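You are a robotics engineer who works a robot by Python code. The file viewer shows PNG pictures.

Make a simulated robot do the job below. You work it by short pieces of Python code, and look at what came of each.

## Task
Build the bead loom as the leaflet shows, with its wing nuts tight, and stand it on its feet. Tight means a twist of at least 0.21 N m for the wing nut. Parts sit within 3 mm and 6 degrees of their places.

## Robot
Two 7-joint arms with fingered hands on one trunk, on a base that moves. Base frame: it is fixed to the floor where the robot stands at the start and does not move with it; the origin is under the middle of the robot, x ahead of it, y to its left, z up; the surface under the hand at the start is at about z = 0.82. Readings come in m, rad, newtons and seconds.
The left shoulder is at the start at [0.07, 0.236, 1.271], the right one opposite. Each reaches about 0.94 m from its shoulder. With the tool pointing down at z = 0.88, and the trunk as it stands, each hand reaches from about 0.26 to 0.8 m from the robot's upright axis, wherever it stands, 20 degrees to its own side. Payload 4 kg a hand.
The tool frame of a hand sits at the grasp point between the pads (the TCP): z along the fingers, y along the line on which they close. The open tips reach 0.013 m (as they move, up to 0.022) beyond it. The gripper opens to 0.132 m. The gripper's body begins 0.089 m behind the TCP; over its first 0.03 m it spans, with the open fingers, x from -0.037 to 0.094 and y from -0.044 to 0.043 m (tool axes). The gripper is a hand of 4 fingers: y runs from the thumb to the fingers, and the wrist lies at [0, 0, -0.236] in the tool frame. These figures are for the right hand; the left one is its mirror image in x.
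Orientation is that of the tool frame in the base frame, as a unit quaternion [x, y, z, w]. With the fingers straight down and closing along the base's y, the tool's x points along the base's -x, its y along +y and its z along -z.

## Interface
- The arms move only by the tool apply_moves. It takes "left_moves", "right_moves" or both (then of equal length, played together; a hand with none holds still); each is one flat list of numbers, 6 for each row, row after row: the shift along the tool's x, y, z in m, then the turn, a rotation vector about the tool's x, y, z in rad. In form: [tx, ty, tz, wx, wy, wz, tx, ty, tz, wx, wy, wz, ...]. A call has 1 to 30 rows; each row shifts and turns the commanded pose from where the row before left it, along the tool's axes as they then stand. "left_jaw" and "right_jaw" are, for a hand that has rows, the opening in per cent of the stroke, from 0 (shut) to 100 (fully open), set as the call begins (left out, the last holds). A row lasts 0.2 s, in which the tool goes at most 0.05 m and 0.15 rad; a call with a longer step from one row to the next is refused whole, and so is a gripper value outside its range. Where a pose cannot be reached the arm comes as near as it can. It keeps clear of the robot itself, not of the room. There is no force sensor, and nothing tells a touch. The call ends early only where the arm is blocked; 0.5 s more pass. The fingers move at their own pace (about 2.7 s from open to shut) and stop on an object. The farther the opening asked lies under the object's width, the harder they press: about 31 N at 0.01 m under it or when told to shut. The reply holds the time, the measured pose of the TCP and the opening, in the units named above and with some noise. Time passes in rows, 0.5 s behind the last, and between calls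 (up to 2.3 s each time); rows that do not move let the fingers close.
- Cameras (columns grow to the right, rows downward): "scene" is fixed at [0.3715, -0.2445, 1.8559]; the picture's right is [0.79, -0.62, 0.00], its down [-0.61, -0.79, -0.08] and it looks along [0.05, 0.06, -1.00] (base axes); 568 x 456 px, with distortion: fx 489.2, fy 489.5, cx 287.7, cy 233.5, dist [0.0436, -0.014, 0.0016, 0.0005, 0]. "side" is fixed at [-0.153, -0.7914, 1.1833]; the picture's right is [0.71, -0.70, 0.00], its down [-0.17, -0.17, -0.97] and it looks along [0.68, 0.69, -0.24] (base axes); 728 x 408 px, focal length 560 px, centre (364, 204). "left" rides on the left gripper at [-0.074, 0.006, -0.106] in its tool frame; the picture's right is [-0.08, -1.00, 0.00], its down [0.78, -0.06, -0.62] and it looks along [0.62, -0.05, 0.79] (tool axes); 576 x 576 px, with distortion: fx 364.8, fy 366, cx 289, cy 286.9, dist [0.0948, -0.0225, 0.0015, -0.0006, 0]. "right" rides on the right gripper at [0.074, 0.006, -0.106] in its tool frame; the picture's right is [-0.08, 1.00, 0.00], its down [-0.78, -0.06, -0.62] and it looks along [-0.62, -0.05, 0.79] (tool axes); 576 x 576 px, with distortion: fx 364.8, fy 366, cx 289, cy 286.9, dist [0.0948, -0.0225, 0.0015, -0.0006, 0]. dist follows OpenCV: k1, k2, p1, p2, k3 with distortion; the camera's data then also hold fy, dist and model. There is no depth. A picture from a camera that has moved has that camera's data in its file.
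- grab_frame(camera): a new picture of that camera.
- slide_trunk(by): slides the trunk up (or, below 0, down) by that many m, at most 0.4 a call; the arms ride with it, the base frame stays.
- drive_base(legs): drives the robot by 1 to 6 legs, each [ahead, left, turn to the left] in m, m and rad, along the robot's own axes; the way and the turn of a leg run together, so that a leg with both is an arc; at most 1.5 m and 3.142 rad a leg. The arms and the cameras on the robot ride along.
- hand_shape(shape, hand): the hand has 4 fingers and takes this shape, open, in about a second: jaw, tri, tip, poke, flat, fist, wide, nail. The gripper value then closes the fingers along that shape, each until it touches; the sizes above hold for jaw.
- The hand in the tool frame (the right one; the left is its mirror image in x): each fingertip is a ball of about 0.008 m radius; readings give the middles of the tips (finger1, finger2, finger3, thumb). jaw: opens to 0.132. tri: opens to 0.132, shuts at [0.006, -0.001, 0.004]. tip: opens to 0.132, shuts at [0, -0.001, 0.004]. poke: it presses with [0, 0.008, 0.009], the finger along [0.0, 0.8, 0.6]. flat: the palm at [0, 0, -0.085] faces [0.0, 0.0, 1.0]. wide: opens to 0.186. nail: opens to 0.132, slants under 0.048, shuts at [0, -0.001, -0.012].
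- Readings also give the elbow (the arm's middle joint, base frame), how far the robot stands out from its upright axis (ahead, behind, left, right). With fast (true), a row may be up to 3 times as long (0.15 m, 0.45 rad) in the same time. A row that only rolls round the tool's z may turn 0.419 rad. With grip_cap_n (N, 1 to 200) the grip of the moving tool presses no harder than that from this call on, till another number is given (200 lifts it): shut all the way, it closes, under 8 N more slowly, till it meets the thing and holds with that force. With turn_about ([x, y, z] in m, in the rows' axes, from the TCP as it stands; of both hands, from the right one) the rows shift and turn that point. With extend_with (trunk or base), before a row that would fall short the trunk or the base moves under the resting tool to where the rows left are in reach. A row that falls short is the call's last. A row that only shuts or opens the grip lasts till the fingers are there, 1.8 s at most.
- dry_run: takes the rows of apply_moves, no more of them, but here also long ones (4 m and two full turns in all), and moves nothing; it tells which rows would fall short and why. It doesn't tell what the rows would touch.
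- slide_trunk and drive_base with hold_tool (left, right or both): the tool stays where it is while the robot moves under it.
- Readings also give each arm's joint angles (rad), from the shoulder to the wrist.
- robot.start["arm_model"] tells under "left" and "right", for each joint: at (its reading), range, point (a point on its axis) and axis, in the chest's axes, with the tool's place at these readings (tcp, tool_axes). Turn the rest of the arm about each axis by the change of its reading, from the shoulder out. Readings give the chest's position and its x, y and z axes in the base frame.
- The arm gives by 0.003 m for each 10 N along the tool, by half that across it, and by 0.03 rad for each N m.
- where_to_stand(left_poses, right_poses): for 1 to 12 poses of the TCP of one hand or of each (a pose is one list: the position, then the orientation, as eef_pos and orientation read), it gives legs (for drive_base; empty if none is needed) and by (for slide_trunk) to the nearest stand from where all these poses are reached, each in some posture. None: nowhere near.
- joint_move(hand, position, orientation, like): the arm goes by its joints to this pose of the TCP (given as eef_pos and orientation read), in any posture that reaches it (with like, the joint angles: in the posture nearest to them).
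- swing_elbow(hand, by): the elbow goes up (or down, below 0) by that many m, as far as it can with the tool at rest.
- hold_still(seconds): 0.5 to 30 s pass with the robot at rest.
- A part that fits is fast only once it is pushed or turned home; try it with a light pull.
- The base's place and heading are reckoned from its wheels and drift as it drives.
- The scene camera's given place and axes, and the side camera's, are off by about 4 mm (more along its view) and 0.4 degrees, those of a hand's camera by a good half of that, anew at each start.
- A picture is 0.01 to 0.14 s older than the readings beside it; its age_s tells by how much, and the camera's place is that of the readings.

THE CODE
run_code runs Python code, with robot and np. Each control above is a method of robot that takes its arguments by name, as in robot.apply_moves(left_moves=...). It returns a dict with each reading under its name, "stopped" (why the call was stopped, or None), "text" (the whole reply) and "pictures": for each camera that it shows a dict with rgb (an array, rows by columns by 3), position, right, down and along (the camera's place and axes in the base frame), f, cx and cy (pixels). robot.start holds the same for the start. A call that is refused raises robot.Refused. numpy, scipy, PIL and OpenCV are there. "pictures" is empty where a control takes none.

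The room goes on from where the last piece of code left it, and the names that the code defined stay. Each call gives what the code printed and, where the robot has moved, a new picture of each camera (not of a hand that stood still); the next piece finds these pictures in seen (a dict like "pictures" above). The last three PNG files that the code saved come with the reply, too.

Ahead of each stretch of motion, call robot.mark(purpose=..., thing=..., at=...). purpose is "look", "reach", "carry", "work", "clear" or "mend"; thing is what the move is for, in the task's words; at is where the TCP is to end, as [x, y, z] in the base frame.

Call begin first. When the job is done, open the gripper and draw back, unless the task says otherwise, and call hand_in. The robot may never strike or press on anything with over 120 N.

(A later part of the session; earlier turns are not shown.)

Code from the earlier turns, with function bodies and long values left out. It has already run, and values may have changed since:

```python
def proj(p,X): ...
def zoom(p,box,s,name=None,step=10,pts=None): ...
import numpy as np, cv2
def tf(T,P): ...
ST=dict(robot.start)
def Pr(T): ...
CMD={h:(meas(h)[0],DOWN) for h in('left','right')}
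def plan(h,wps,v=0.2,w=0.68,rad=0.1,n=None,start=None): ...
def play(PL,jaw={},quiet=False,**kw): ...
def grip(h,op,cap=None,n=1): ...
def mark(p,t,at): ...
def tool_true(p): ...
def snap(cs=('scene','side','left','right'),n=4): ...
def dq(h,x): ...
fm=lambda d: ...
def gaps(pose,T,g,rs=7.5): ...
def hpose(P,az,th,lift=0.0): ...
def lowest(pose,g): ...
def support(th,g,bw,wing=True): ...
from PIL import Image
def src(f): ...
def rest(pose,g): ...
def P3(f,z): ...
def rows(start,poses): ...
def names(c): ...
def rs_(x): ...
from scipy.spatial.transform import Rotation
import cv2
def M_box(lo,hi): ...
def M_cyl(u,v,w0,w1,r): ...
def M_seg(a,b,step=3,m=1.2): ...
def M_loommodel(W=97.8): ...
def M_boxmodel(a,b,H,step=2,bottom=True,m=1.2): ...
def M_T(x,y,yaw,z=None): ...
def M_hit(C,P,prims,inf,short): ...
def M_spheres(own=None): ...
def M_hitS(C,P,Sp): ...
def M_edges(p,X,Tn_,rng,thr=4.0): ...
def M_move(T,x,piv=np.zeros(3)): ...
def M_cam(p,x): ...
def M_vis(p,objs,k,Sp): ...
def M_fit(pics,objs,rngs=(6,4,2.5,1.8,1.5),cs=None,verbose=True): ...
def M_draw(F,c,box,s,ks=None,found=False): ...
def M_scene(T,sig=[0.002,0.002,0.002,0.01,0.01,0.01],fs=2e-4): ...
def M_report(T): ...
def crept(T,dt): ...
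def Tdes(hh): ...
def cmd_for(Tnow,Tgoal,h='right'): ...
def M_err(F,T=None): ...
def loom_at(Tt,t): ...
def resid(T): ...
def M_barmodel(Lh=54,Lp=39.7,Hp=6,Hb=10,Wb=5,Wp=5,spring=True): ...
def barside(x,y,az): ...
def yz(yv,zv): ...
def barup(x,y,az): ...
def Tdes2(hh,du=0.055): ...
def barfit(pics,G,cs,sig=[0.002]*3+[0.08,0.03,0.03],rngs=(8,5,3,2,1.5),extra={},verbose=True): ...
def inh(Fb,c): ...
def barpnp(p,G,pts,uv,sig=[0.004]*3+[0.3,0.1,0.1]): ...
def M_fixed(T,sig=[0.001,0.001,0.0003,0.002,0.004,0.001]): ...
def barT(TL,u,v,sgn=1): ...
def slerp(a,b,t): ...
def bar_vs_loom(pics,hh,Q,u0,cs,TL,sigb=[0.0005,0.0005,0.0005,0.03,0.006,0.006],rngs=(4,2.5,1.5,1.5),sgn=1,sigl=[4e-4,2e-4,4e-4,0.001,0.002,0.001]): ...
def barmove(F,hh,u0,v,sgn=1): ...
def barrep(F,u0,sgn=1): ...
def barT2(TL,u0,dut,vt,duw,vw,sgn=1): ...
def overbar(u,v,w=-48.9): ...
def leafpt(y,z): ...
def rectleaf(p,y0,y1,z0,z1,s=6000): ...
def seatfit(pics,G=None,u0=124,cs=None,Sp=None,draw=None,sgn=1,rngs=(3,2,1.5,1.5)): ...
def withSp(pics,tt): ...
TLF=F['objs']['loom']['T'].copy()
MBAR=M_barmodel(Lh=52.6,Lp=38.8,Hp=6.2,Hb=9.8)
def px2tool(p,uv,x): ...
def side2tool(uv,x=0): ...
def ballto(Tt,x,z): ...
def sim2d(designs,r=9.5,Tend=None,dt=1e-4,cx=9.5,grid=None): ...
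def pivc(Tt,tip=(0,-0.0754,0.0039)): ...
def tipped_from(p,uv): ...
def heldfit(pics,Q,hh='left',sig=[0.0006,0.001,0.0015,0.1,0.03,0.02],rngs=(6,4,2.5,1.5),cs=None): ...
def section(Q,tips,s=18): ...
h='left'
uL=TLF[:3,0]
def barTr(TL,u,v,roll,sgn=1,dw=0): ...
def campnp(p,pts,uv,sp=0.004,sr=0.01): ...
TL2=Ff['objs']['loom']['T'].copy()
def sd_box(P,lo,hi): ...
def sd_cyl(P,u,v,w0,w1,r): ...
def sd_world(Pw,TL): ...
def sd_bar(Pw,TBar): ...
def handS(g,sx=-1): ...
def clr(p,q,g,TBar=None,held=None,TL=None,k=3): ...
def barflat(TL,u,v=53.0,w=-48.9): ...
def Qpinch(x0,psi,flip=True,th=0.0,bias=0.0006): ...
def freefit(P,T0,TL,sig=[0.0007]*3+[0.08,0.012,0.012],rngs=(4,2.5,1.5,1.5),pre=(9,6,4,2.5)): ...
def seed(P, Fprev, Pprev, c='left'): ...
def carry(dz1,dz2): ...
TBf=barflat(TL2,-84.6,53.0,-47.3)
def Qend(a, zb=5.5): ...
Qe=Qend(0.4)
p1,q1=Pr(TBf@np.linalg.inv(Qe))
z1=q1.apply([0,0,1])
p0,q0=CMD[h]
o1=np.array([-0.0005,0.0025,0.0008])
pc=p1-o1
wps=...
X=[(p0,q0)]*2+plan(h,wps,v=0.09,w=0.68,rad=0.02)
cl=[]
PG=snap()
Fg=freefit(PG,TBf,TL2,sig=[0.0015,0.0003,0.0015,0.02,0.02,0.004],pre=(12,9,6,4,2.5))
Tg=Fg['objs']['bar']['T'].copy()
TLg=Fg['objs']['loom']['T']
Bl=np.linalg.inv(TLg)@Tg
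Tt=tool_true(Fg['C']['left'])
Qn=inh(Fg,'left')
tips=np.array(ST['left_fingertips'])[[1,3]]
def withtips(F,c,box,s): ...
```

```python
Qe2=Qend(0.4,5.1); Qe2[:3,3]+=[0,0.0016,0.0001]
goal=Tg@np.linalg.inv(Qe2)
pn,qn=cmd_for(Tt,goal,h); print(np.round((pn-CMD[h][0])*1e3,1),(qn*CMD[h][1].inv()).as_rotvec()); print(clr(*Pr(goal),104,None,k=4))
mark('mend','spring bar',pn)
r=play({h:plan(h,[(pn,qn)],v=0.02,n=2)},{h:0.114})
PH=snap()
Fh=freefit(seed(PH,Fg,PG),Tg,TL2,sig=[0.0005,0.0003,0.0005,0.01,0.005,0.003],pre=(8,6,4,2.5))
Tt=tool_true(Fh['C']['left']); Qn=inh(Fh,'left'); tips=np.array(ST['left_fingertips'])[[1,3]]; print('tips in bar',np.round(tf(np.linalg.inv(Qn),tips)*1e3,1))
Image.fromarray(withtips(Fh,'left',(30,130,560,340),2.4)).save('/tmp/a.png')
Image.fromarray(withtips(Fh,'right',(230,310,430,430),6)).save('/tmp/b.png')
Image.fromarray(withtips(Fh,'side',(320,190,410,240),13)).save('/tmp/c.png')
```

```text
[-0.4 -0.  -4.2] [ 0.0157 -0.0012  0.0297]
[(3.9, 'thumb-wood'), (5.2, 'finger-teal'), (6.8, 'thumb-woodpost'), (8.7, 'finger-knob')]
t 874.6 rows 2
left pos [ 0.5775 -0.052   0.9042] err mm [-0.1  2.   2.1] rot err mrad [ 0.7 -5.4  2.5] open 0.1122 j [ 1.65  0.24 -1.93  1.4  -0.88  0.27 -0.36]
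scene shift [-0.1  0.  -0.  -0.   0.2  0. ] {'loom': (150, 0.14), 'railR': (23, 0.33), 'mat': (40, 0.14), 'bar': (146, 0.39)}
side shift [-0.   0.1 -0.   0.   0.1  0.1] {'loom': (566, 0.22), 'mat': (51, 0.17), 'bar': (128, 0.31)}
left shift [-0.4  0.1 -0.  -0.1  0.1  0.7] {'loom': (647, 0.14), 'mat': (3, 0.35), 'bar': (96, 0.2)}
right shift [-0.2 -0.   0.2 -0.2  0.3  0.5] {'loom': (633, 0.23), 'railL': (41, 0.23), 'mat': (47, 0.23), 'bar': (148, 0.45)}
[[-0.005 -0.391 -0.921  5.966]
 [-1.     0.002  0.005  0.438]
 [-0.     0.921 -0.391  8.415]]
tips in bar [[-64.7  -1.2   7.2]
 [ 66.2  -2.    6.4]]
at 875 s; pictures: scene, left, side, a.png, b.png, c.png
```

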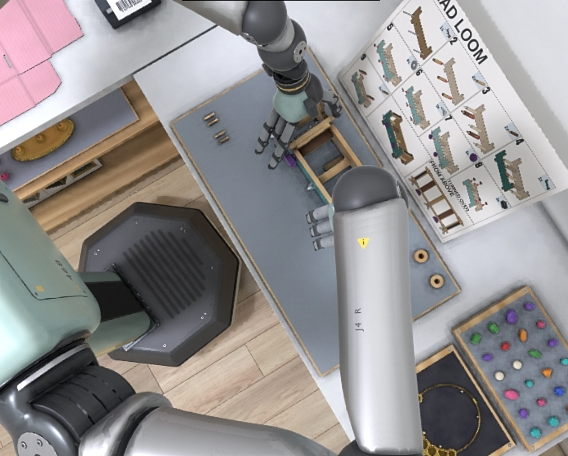

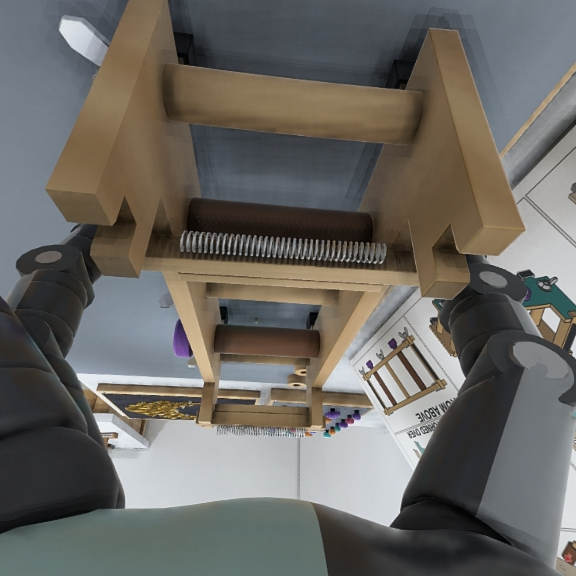

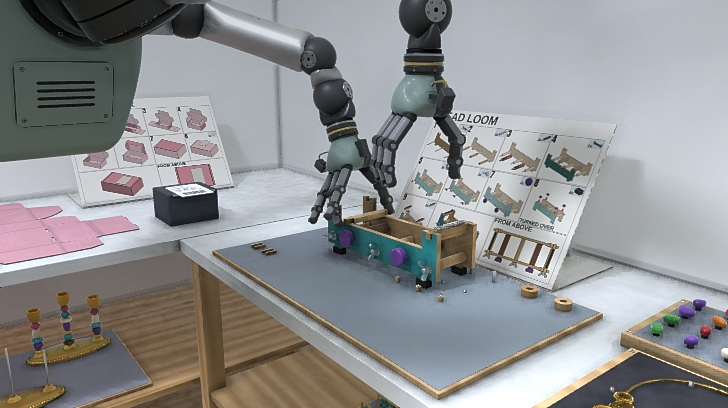

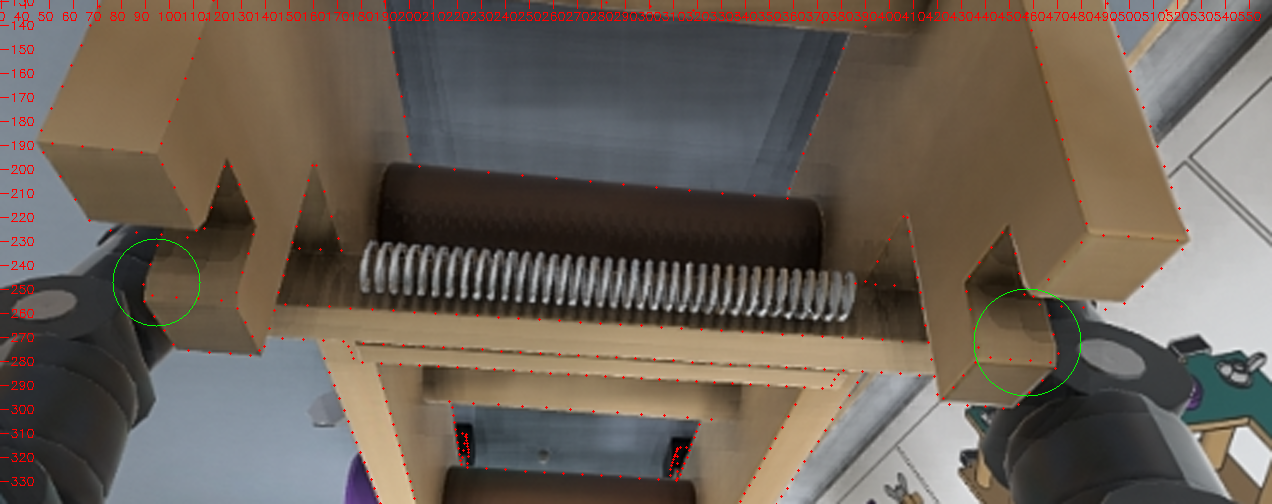

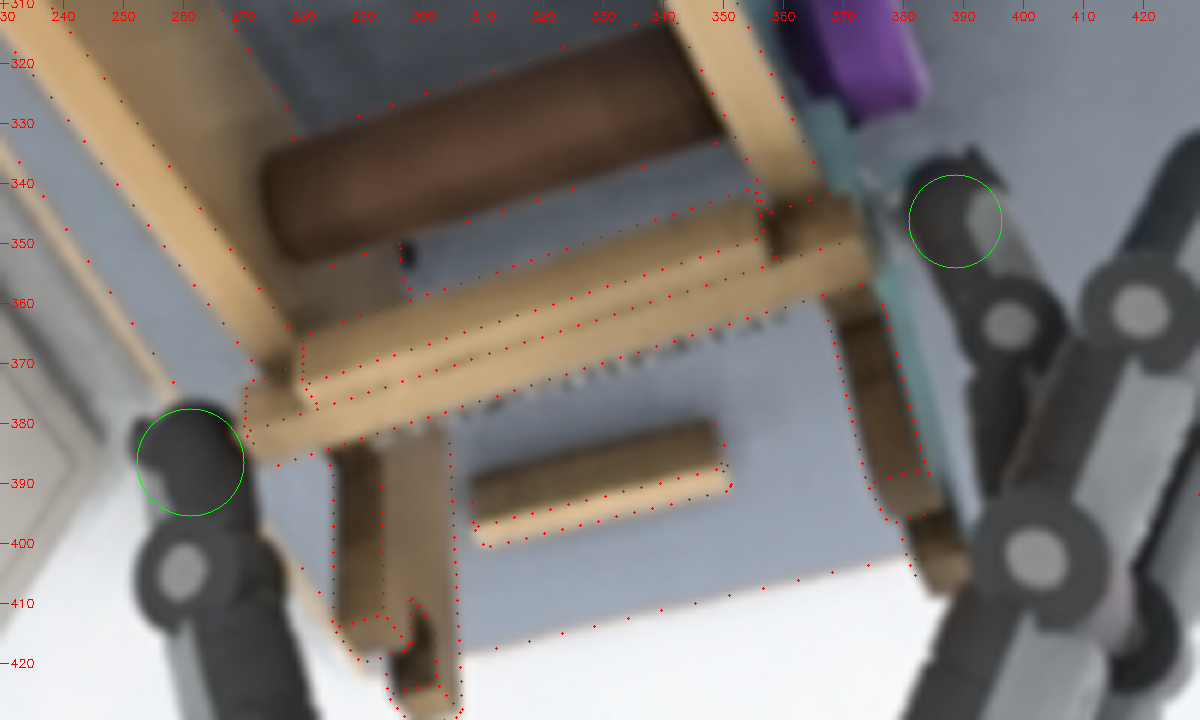

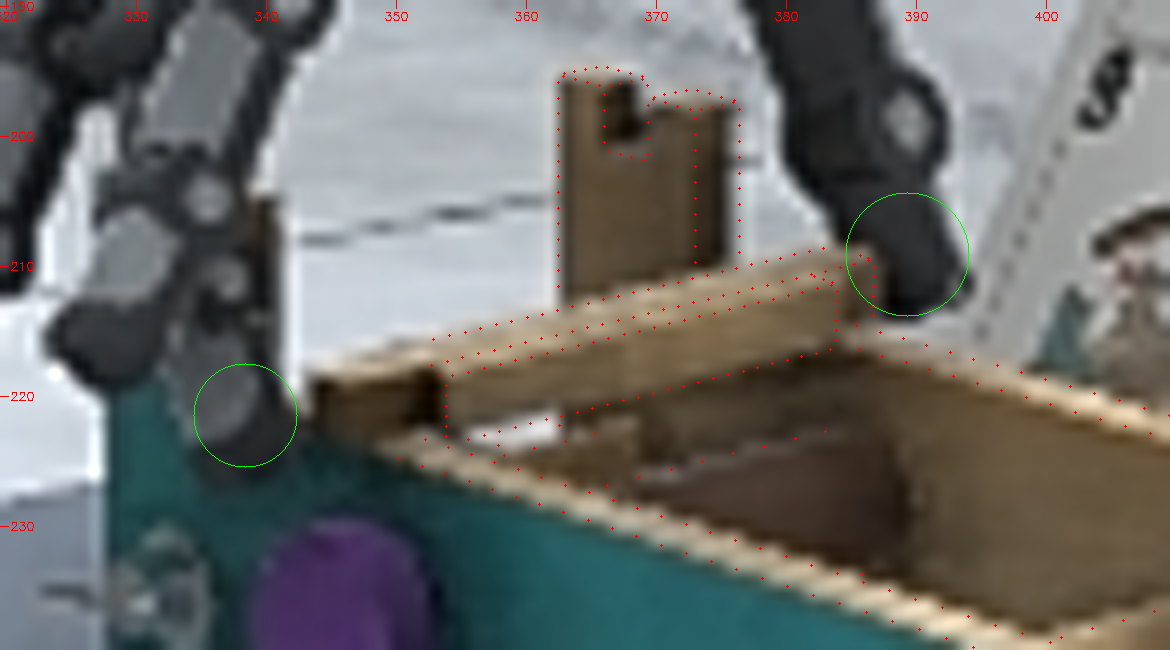

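```python
Tg=Fh['objs']['bar']['T'].copy(); Bl=np.linalg.inv(Fh['objs']['loom']['T'])@Tg; print('ends',np.round(tf(Bl,np.array([[-0.0525,0,0.0049],[0.0525,0,0.0049]]))*1e3,1).tolist())
pn=CMD[h][0]+uL*0.0014+[0,0,-0.0004]
mark('mend','spring bar',pn)
r=play({h:[(pn,CMD[h][1])]})
grip(h,0.094,8)
PI=snap()
Fi=freefit(seed(PI,Fh,PH),Tg,TL2,sig=[0.001,0.0005,0.001,0.02,0.008,0.005],pre=(8,6,4,2.5))
Tt=tool_true(Fi['C']['left']); Qn=inh(Fi,'left'); tips=np.array(ST['left_fingertips'])[[1,3]]; print('tips in bar',np.round(tf(np.linalg.inv(Qn),tips)*1e3,1))
Bl=np.linalg.inv(Fi['objs']['loom']['T'])@Fi['objs']['bar']['T']; print('ends',np.round(tf(Bl,np.array([[-0.0525,0,0.0049],[0.0525,0,0.0049]]))*1e3,1).tolist())
Image.fromarray(withtips(Fi,'left',(30,130,560,340),2.4)).save('/tmp/a.png')
Image.fromarray(withtips(Fi,'right',(230,310,430,430),6)).save('/tmp/b.png')
Image.fromarray(withtips(Fi,'side',(320,190,410,240),13)).save('/tmp/c.png')
```

```text
ends [[-83.5, 53.0, 4.1], [-86.1, 52.8, -100.9]]
t 875.1 rows 1
left pos [ 0.5786 -0.0538  0.9031] err mm [1.1 1.6 1.4] rot err mrad [ 0.7 -5.4  2.5] open 0.1122 j [ 1.65  0.23 -1.93  1.4  -0.88  0.27 -0.36]
t 876.4 rows 1
left pos [ 0.5784 -0.0537  0.9033] err mm [0.9 1.7 1.6] rot err mrad [ 0.7 -5.4  2.5] open 0.1022 j [ 1.65  0.23 -1.93  1.4  -0.88  0.27 -0.36]
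[[-0.0224  0.0942 -0.0052]
 [ 0.0005  0.0576  0.0056]
 [ 0.0235  0.0912 -0.0031]
 [-0.0002 -0.0612  0.0034]]
scene shift [-0.   0.  -0.  -0.   0.1  0.1] {'loom': (130, 0.13), 'railR': (22, 0.2), 'mat': (40, 0.16), 'bar': (131, 0.44)}
side shift [-0.   0.  -0.   0.   0.1  0. ] {'loom': (564, 0.21), 'mat': (50, 0.22), 'bar': (104, 0.27)}
left shift [-0.3  0.  -0.1 -0.2 -0.1  0.6] {'loom': (650, 0.18), 'mat': (4, 0.21), 'bar': (95, 0.2)}
right shift [-0.  -0.   0.2 -0.3  0.4  0.4] {'loom': (610, 0.27), 'railL': (41, 0.22), 'mat': (46, 0.25), 'bar': (136, 0.4)}
[[-0.005 -0.394 -0.919  5.021]
 [-1.     0.002  0.005 -0.592]
 [ 0.     0.919 -0.394  7.388]]
tips in bar [[-58.2   0.3   5.1]
 [ 60.6  -1.7   6.1]]
ends [[-83.4, 53.1, 2.4], [-86.1, 52.9, -102.6]]
at 876 s; pictures: scene, left, side, a.png, b.png, c.png
```

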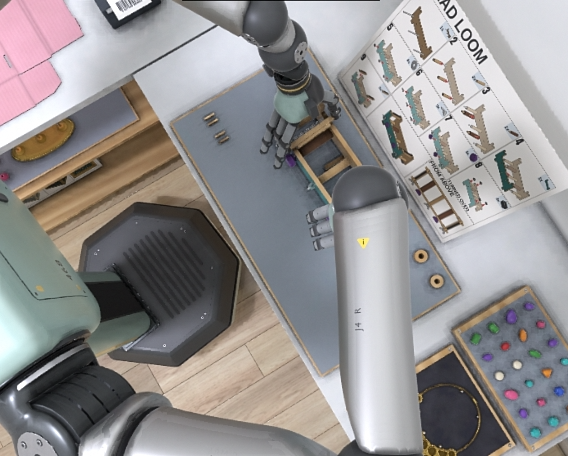

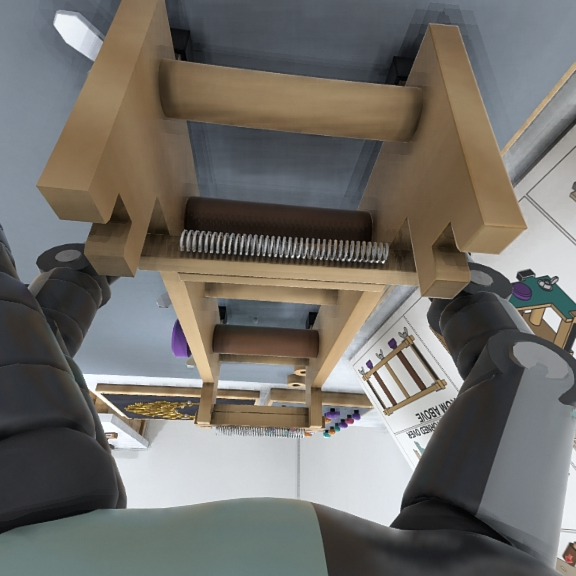

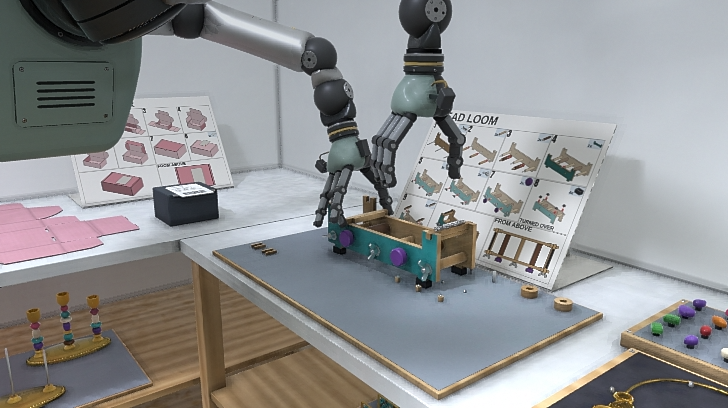

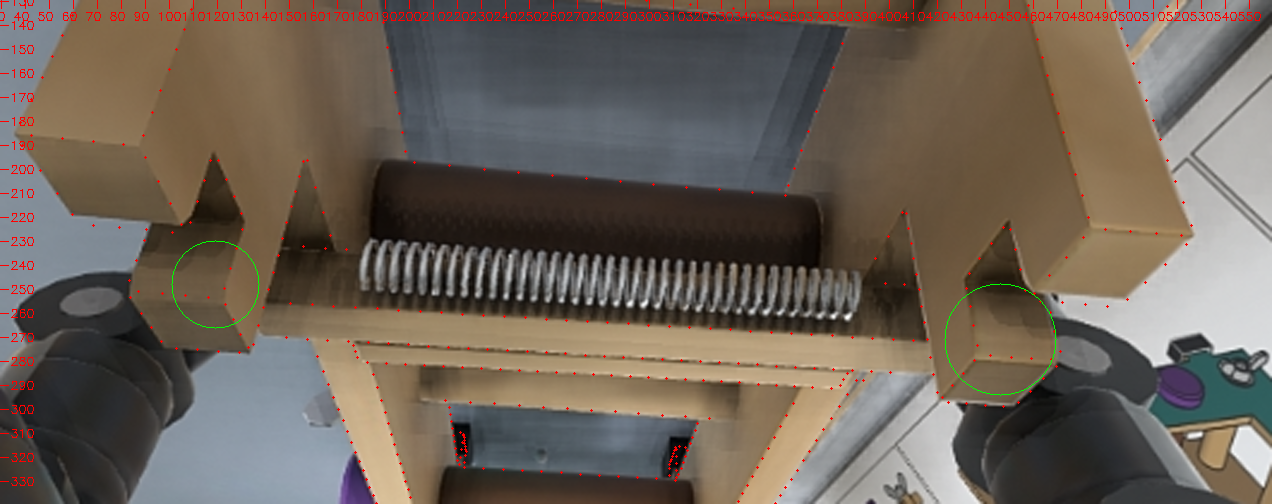

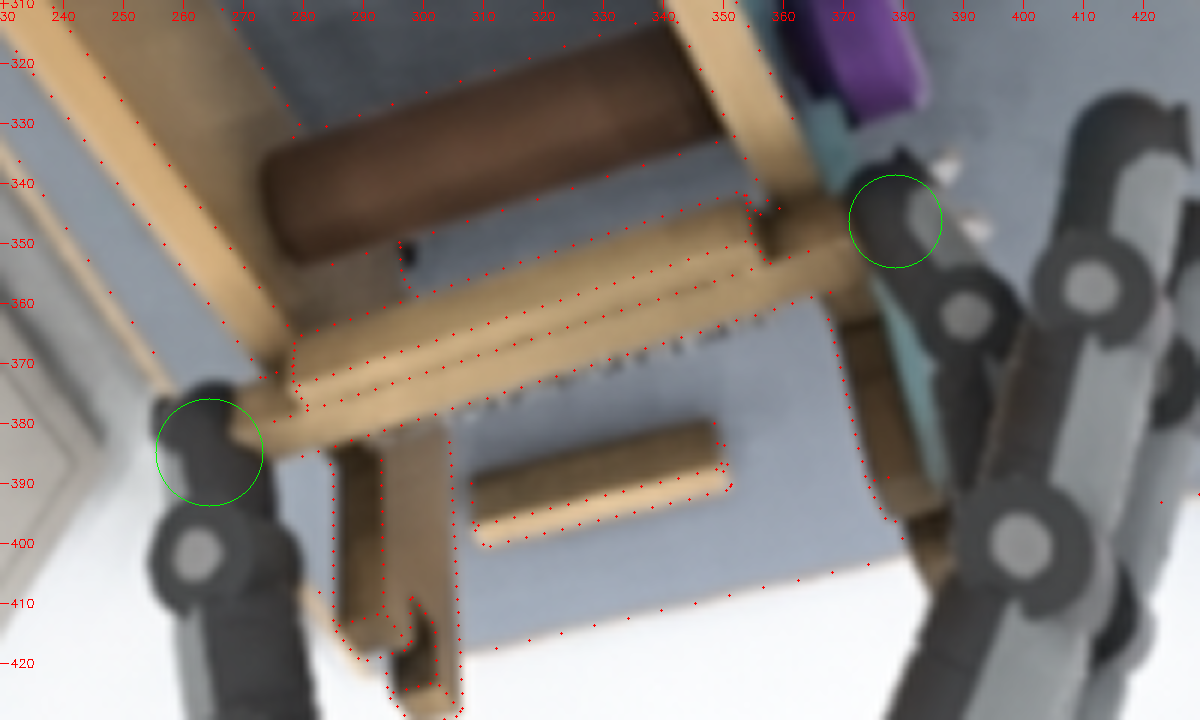

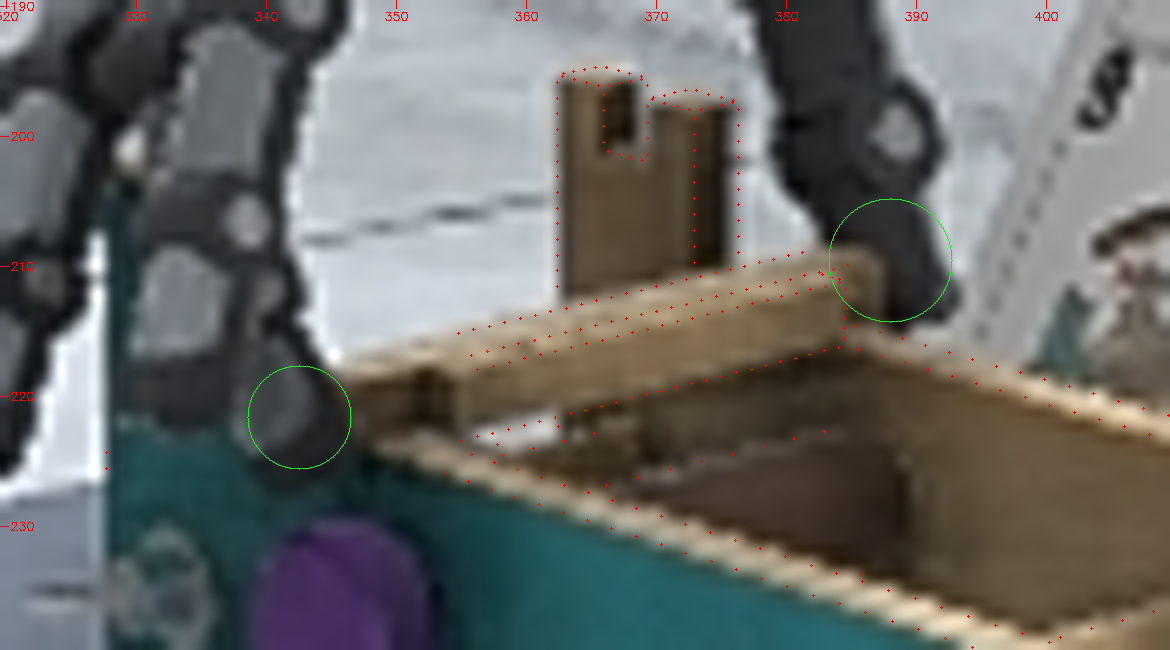

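```python
Q3=Qn.copy(); TL3=Fi['objs']['loom']['T'].copy(); print(np.round(np.linalg.inv(TLF)@TL3,4))
pt,qt=Pr(Tt)
p2,q2=Pr(barT(TL2,-124,88,1)@np.linalg.inv(Q3)); print(p2,np.round(q2.as_matrix().T,3))
qr=qt*Rotation.from_rotvec([0,0,-np.pi]); dP=(q2*qr.inv()).as_rotvec(); print('pitch',dP)
def qat(s): return Rotation.from_rotvec(dP*s)*qt*Rotation.from_rotvec([0,0,-np.pi*s])
def rollpath(H):
    wps=[(pt+[0,0,0.028],qt)]
    for s in np.linspace(0.1,0.9,9):
        z=p2[2]+ (H-p2[2])*np.sin(np.pi*(0.1+0.8*s))**0.7 if s>0.5 else pt[2]+0.035+(H-pt[2]-0.035)*np.sin(np.pi*s)**0.7
        xy=pt[:2]+(p2[:2]-pt[:2])*np.clip((s-0.3)/0.65,0,1)
        wps.append((np.r_[xy,z],qat(s)))
    wps+=[(p2+[0,0,0.008],q2),(p2,q2)]
    return plan(h,wps,v=0.09,w=0.70,rad=0.01,start=(pt,qt))
Xr=rollpath(0.985); print(len(Xr)); pp,qq=pt,qt
for p_,q_ in Xr:
    print(np.round(p_,4),'%.3f'%(q_*qq.inv()).magnitude(),clr(p_,q_,102,None,Q3,k=3)); pp,qq=p_,q_
```

```text
[[ 1.     -0.0018  0.0034  0.    ]
 [ 0.0018  1.     -0.0006 -0.0001]
 [-0.0034  0.0006  1.      0.0012]
 [ 0.      0.      0.      1.    ]]
[ 0.5824 -0.0118  0.9408] [[ 0.032  0.39  -0.92 ]
 [ 0.997 -0.071  0.005]
 [-0.063 -0.918 -0.392]]
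pitch [-0.7786  0.0409 -0.0265]
26
[ 0.5787 -0.0532  0.9193] 0.000 [(10.5, 'thumb-woodpost'), (12.2, 'BAR-woodpost'), (14.0, 'BAR-tealpost')]
[ 0.5787 -0.0532  0.9352] 0.048 [(13.1, 'BAR-woodpost'), (13.1, 'thumb-woodpost'), (17.2, 'BAR-tealpost')]
[ 0.5787 -0.0532  0.9467] 0.133 [(12.1, 'thumb-woodpost'), (13.1, 'BAR-woodpost'), (28.3, 'BAR-tealpost')]
[ 0.5787 -0.0532  0.9581] 0.133 [(15.4, 'thumb-woodpost'), (18.0, 'BAR-woodpost'), (40.3, 'BAR-tealpost')]
[ 0.5787 -0.0532  0.9633] 0.133 [(15.2, 'thumb-woodpost'), (19.3, 'BAR-woodpost'), (44.9, 'thumb-wood')]
[ 0.5787 -0.0532  0.9684] 0.140 [(15.5, 'thumb-woodpost'), (20.8, 'BAR-woodpost'), (45.5, 'thumb-wood')]
[ 0.5787 -0.0532  0.9724] 0.133 [(15.2, 'thumb-woodpost'), (21.7, 'BAR-woodpost'), (45.2, 'thumb-wood')]
[ 0.5787 -0.0532  0.9757] 0.133 [(14.4, 'thumb-woodpost'), (21.6, 'BAR-woodpost'), (44.4, 'thumb-wood')]
[ 0.5788 -0.0527  0.9789] 0.133 [(14.5, 'thumb-woodpost'), (22.6, 'BAR-woodpost'), (44.0, 'thumb-wood')]
[ 0.579 -0.05   0.981] 0.140 [(15.6, 'thumb-woodpost'), (24.3, 'BAR-woodpost'), (43.5, 'thumb-wood')]
[ 0.5793 -0.0473  0.983 ] 0.133 [(19.2, 'thumb-woodpost'), (27.7, 'BAR-woodpost'), (44.7, 'thumb-wood')]
[ 0.5795 -0.0447  0.9839] 0.133 [(23.9, 'thumb-woodpost'), (31.9, 'BAR-woodpost'), (45.6, 'thumb-tealpost')]
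[ 0.5797 -0.0421  0.9846] 0.133 [(29.9, 'thumb-woodpost'), (37.1, 'BAR-woodpost'), (37.9, 'thumb-tealpost')]
[ 0.58   -0.0393  0.9848] 0.140 [(29.9, 'thumb-tealpost'), (35.5, 'BAR-tealpost'), (37.0, 'thumb-woodpost')]
[ 0.5802 -0.0366  0.9844] 0.133 [(22.6, 'thumb-tealpost'), (30.0, 'BAR-tealpost'), (43.6, 'thumb-teal')]
[ 0.5804 -0.034   0.984 ] 0.133 [(16.1, 'thumb-tealpost'), (25.6, 'BAR-tealpost'), (39.9, 'thumb-teal')]
[ 0.5807 -0.0312  0.9827] 0.140 [(10.4, 'thumb-tealpost'), (22.4, 'BAR-tealpost'), (37.2, 'thumb-teal')]
[ 0.5809 -0.0286  0.9815] 0.133 [(7.5, 'thumb-tealpost'), (19.6, 'BAR-tealpost'), (36.6, 'thumb-teal')]
[ 0.5811 -0.026   0.9798] 0.133 [(7.4, 'thumb-tealpost'), (17.1, 'BAR-tealpost'), (37.4, 'thumb-teal')]
[ 0.5814 -0.0233  0.9778] 0.133 [(9.2, 'thumb-tealpost'), (16.9, 'BAR-tealpost'), (39.2, 'thumb-teal')]
[ 0.5816 -0.0206  0.9754] 0.140 [(11.8, 'thumb-tealpost'), (18.6, 'BAR-tealpost'), (41.8, 'thumb-teal')]
[ 0.5818 -0.0179  0.9726] 0.133 [(14.9, 'thumb-tealpost'), (20.6, 'BAR-tealpost'), (44.6, 'thumb-teal')]
[ 0.5821 -0.0153  0.9697] 0.133 [(18.6, 'thumb-tealpost'), (22.0, 'BAR-tealpost'), (41.6, 'BAR-woodpost')]
[ 0.5822 -0.0138  0.9619] 0.133 [(18.0, 'BAR-tealpost'), (18.2, 'thumb-tealpost'), (31.0, 'BAR-woodpost')]
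[ 0.5823 -0.0124  0.953 ] 0.140 [(13.7, 'BAR-tealpost'), (17.2, 'thumb-tealpost'), (18.1, 'BAR-woodpost')]
[ 0.5824 -0.0118  0.9408] 0.066 [(4.0, 'BAR-tealpost'), (4.0, 'BAR-woodpost'), (9.7, 'thumb-tealpost')]
at 876 s; pictures: none, as the robot has not moved
```

```python
o0=pt-CMD[h][0]; o1=np.array([0.0,0.002,0.0]); print(o0)
n=len(Xr); Xs=[]
for i,(p_,q_) in enumerate(Xr):
    s=(i+1)/n; Xs.append((p_+[0,0,0.002*s+0.008*np.sin(np.pi*s**1.6)]-(o0+(o1-o0)*s),q_))
print(min(clr(p_+o1,q_,102,None,Q3)[0] for p_,q_ in Xs[:-1]))
d=dq(h,Xs); print(d); assert 'every row' in d
mark('carry','spring bar',Xs[-1][0])
r=play({h:Xs})
PJ=snap()
Image.fromarray(zoom(PJ['left'],(40,130,540,380),2.5)).save('/tmp/a.png')
Image.fromarray(zoom(PJ['side'],(300,160,420,260),8)).save('/tmp/b.png')
Image.fromarray(zoom(PJ['right'],(240,330,440,480),5)).save('/tmp/c.png')
```

```text
[0.0012 0.0022 0.0014]
(9.7, 'thumb-woodpost')
every row is in reach
t 882.1 rows 26
left pos [ 0.5846 -0.0091  0.9449] err mm [2.2 4.7 2.1] rot err mrad [-0.4 -0.5  1.3] open 0.1071 j [ 0.98  0.57 -1.08  1.32 -0.98  0.51  2.12]
at 882 s; pictures: scene, left, side, a.png, b.png, c.png
```

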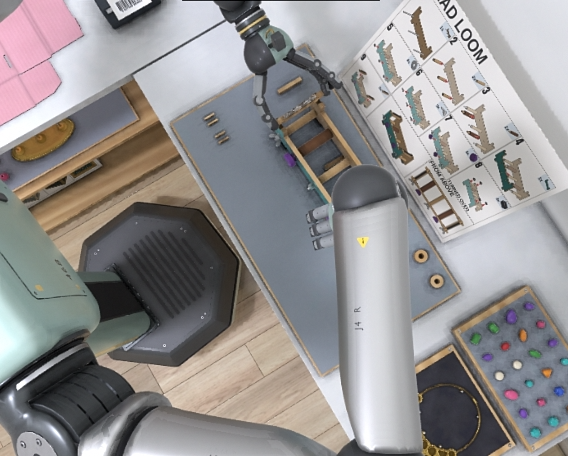

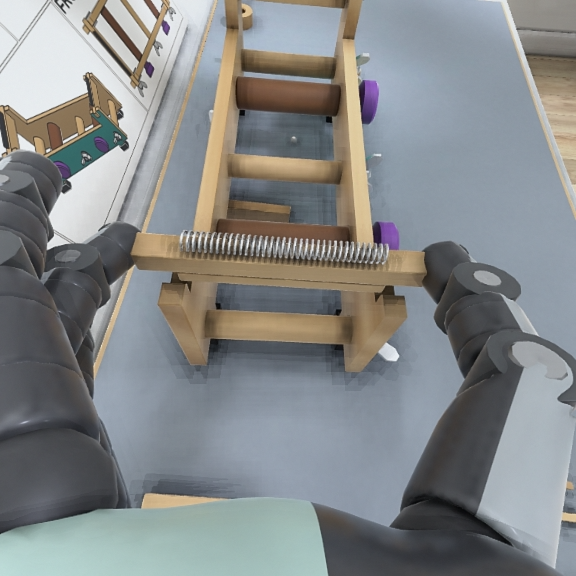

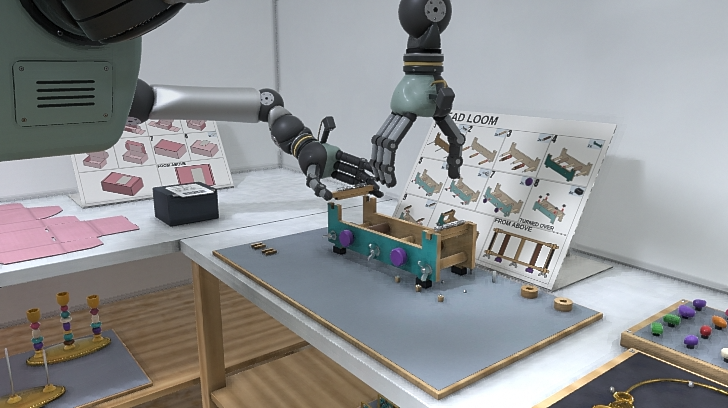

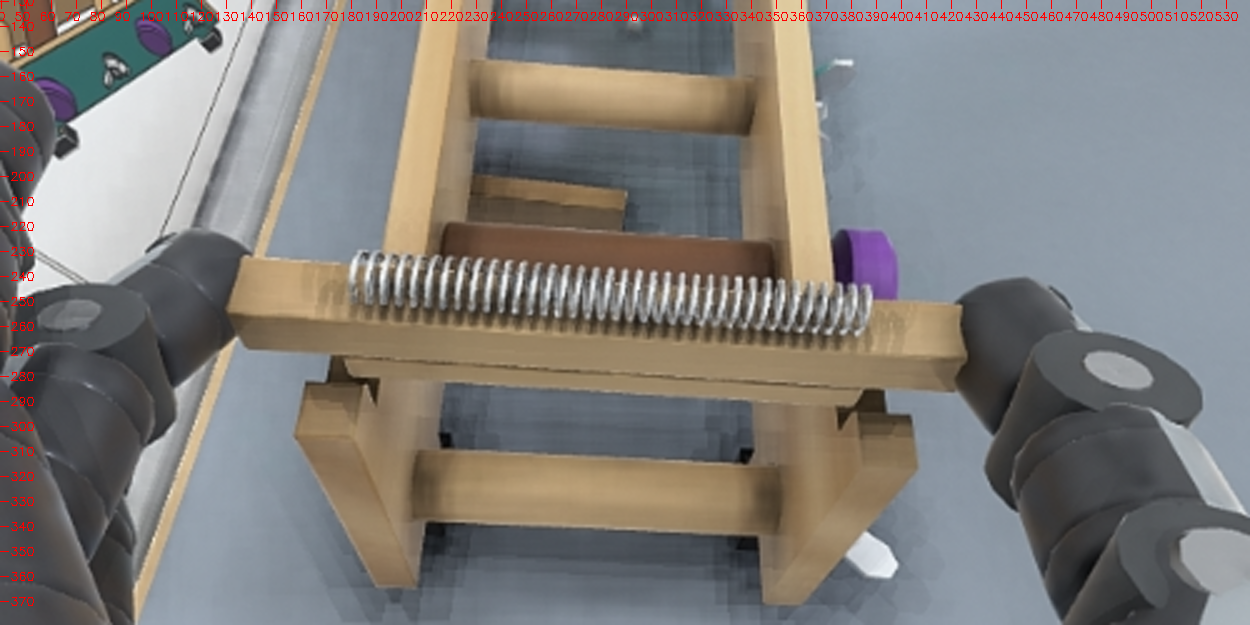

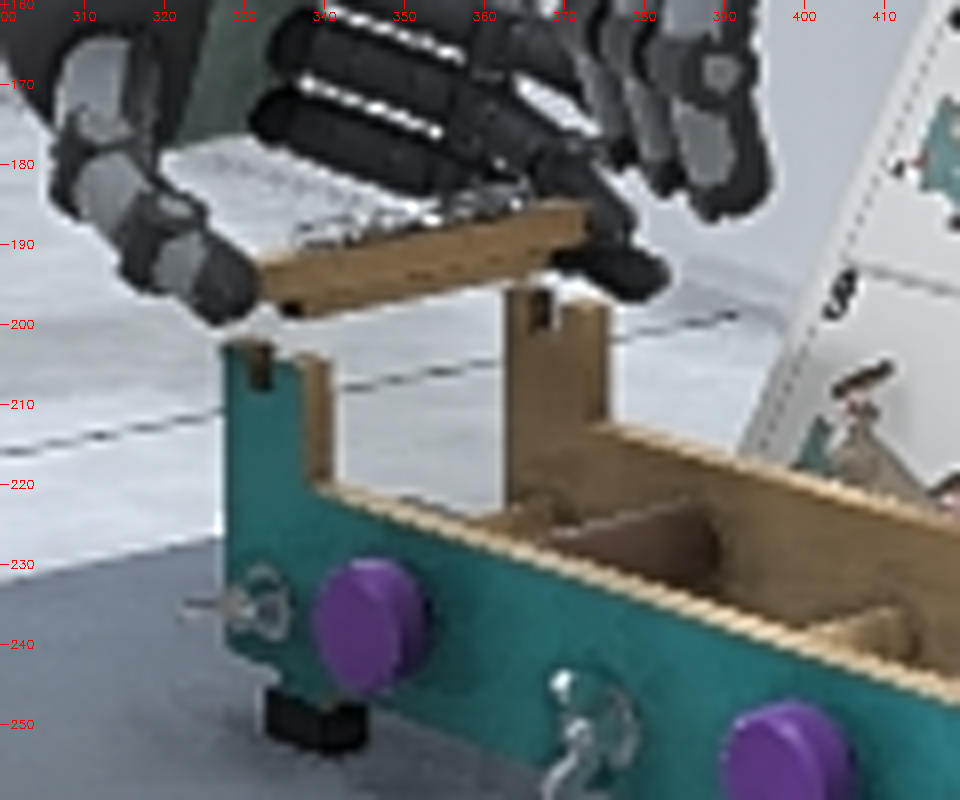

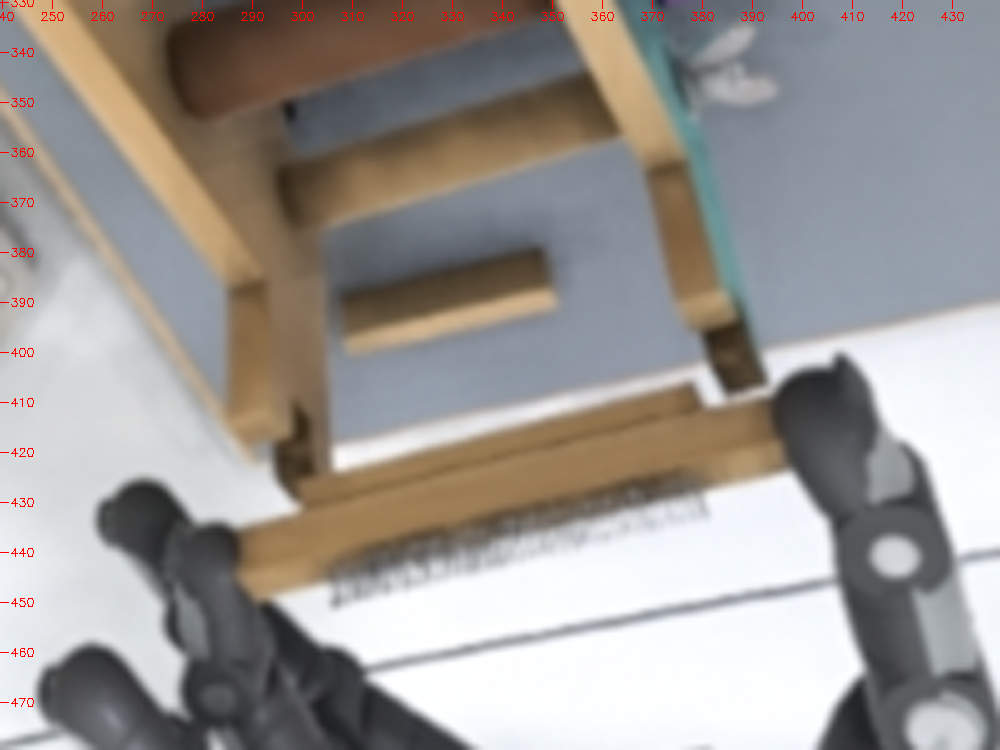

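```python
def barnow(P,Q,TL,pre=(12,9,6,4,2.5,1.5),sigb=[0.0006,0.0006,0.0006,0.04,0.008,0.008]):
    ob=M_fixed(TL,sig=[4e-4,2e-4,4e-4,0.001,0.002,0.001]); ob['bar']=dict(T=tool_true(P['left'])@Q,m=MBAR,nofit=True,small=True,inf=0.002)
    F1=M_fit(P,ob,rngs=pre,verbose=False)
    ob['bar']=dict(T=tool_true(F1['C']['left'])@Q,m=MBAR,sig=sigb,small=True,piv=np.array([0,0,0.004]))
    F2=M_fit(F1['C'],ob,rngs=(4,2.5,1.5,1.5)); barrep(F2,-124,1); F2['Q']=inh(F2,'left'); return F2
Fj=barnow(PJ,Q3,TL3)
Tt=tool_true(Fj['C']['left']); print('true',Tt[:3,3],'cmd',CMD[h][0]); tips=np.array(ST['left_fingertips'])[[1,3]]; print(tips,'tips in bar',np.round(tf(np.linalg.inv(Fj['Q']),tips)*1e3,1))
Image.fromarray(withtips(Fj,'left',(80,150,500,380),3)).save('/tmp/a.png')
Image.fromarray(withtips(Fj,'right',(260,370,430,470),7)).save('/tmp/b.png')
Image.fromarray(withtips(Fj,'side',(315,175,395,225),14)).save('/tmp/c.png')
```

```text
scene shift [ 0.   0.1  0.   0.2 -0.1  0.1] {'loom': (319, 0.24), 'railL': (40, 0.16), 'railR': (23, 0.28), 'mat': (41, 0.12), 'bar': (130, 0.38)}
side shift [ 0.  -0.1 -0.   0.   0.1 -0. ] {'loom': (676, 0.22), 'mat': (54, 0.22), 'bar': (114, 0.27)}
left shift [ 0.1  0.2 -0.3 -0.9  0.3  0.1] {'loom': (525, 0.15), 'railR': (29, 0.25), 'mat': (31, 0.2), 'bar': (110, 0.2)}
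right shift [ 0.3 -0.1 -0.2  0.4  0.8 -0.1] {'loom': (712, 0.27), 'railL': (41, 0.31), 'mat': (64, 0.15), 'bar': (117, 0.3)}
teal end du -3.87 v 90.42 | wood end du -3.23 v 90.60 | dw -1.28 | roll 0.021
[[-0.001 -0.372 -0.928  4.694]
 [-1.    -0.001  0.001 -1.454]
 [-0.001  0.928 -0.372  6.649]]
true [ 0.5836 -0.0086  0.9426] cmd [ 0.5824 -0.0138  0.9428]
[[ 0.0005  0.0576  0.0056]
 [-0.0002 -0.0612  0.0034]] tips in bar [[-59.1   0.5   4.3]
 [ 59.8  -1.2   5.7]]
at 882 s; pictures: a.png, b.png, c.png
```

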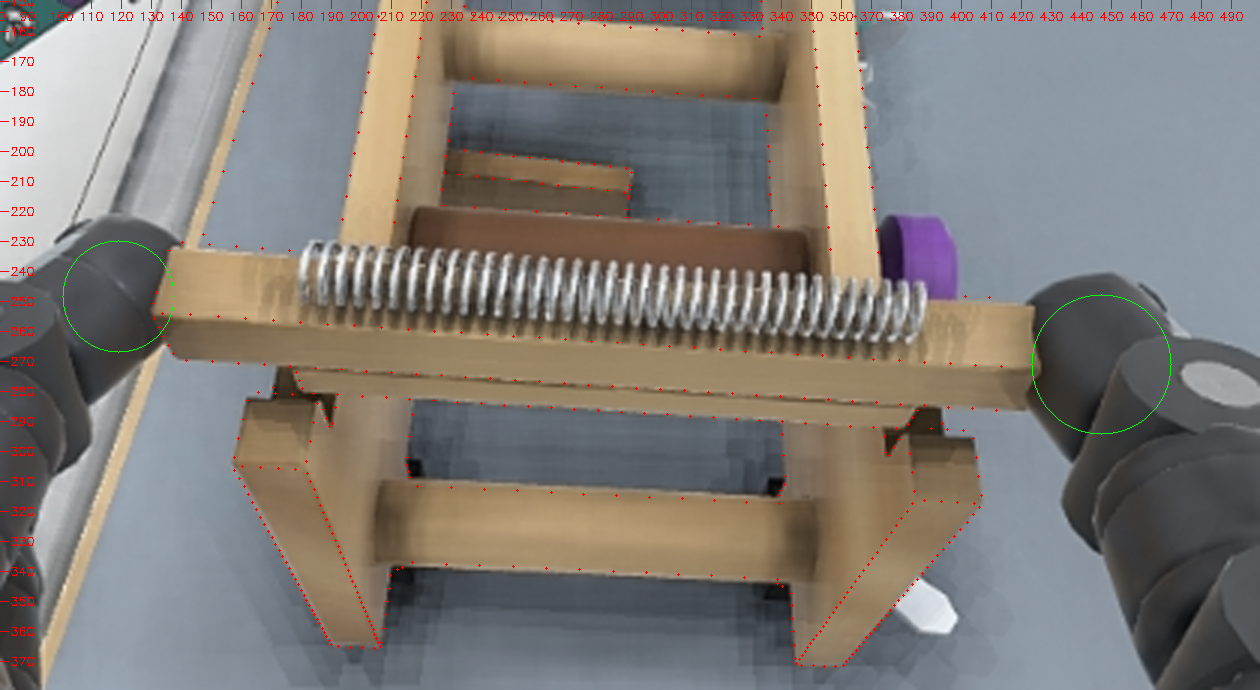

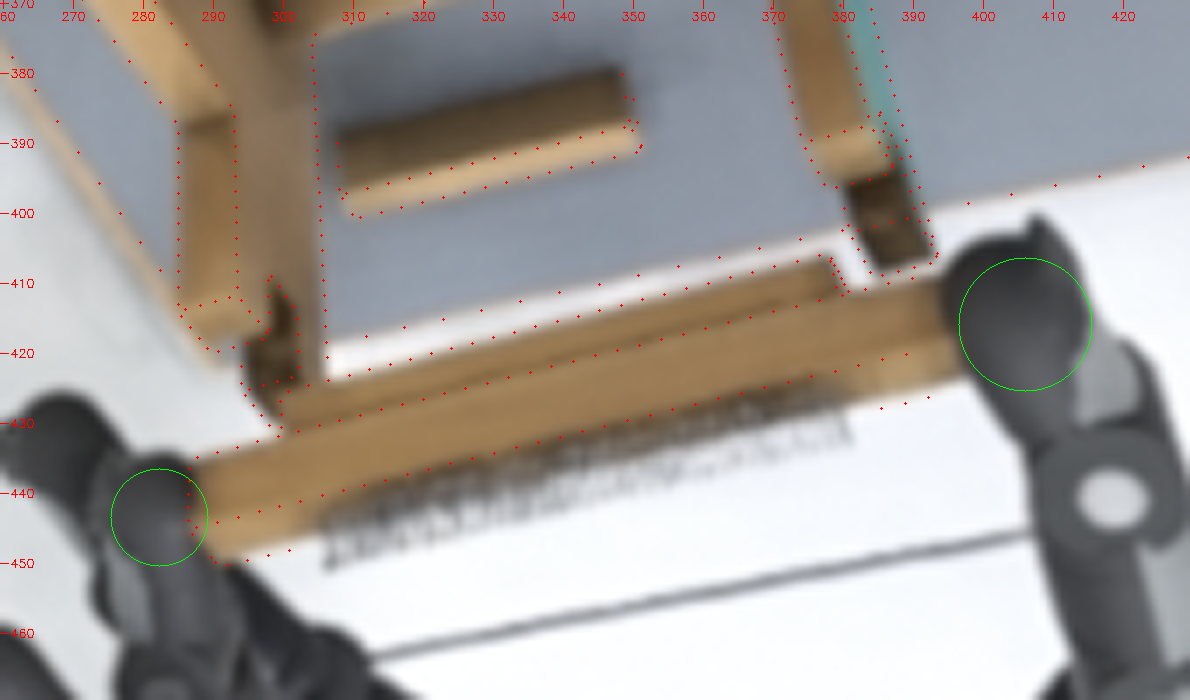

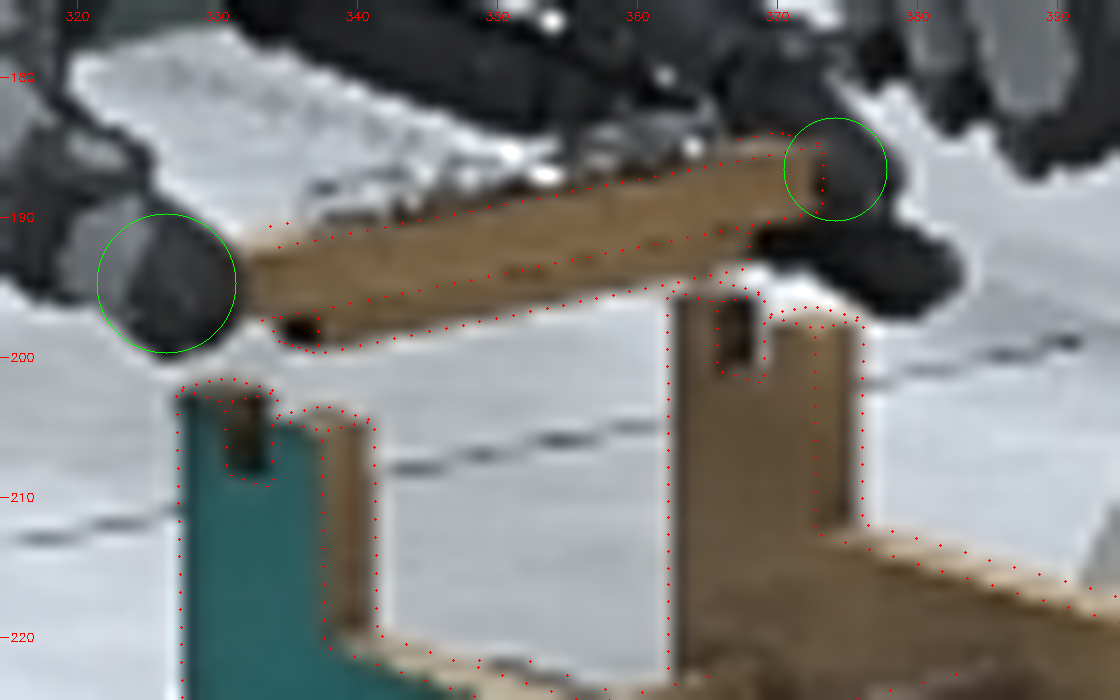

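```python
pn,qn=barmove(Fj,h,-124,85.5,1); print(np.round((pn-CMD[h][0])*1e3,1),(qn*CMD[h][1].inv()).as_rotvec())
mark('carry','spring bar',pn)
r=play({h:plan(h,[(pn,qn)],n=2)})
PK=snap()
Fk=barnow(seed(PK,Fj,PJ),Fj['Q'],Fj['objs']['loom']['T'],pre=(8,6,4,2.5,1.5))
Image.fromarray(M_draw(Fk,'left',(110,200,450,340),4)).save('/tmp/a.png')
Image.fromarray(zoom(PK['left'],(110,200,450,340),4)).save('/tmp/b.png')
```

```text
[-1.5 -3.3 -5. ] [-0.0212  0.0035  0.0071]
t 883.0 rows 2
left pos [ 0.5818 -0.0141  0.9398] err mm [0.9 3.  2. ] rot err mrad [1.4 2.2 2.4] open 0.1071 j [ 0.95  0.57 -1.07  1.32 -0.96  0.51  2.12]
scene shift [ 0.   0.1  0.   0.2 -0.   0.1] {'loom': (312, 0.23), 'railL': (40, 0.18), 'railR': (24, 0.3), 'mat': (44, 0.13), 'bar': (138, 0.23)}
side shift [ 0. -0.  0. -0.  0.  0.] {'loom': (647, 0.21), 'mat': (54, 0.22), 'bar': (118, 0.21)}
left shift [0.  0.  0.  0.  0.2 0.1] {'loom': (541, 0.16), 'railR': (29, 0.17), 'mat': (31, 0.15), 'bar': (114, 0.21)}
right shift [ 0.1 -0.1 -0.2  0.4  0.1  0.1] {'loom': (679, 0.24), 'railL': (41, 0.19), 'mat': (47, 0.13), 'bar': (122, 0.36)}
teal end du 0.30 v 85.59 | wood end du 0.19 v 85.41 | dw 1.20 | roll 0.001
[[-0.    -0.372 -0.928  4.729]
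 [-1.    -0.001  0.    -1.618]
 [-0.001  0.928 -0.372  6.681]]
at 883 s; pictures: scene, left, side, a.png, b.png
```

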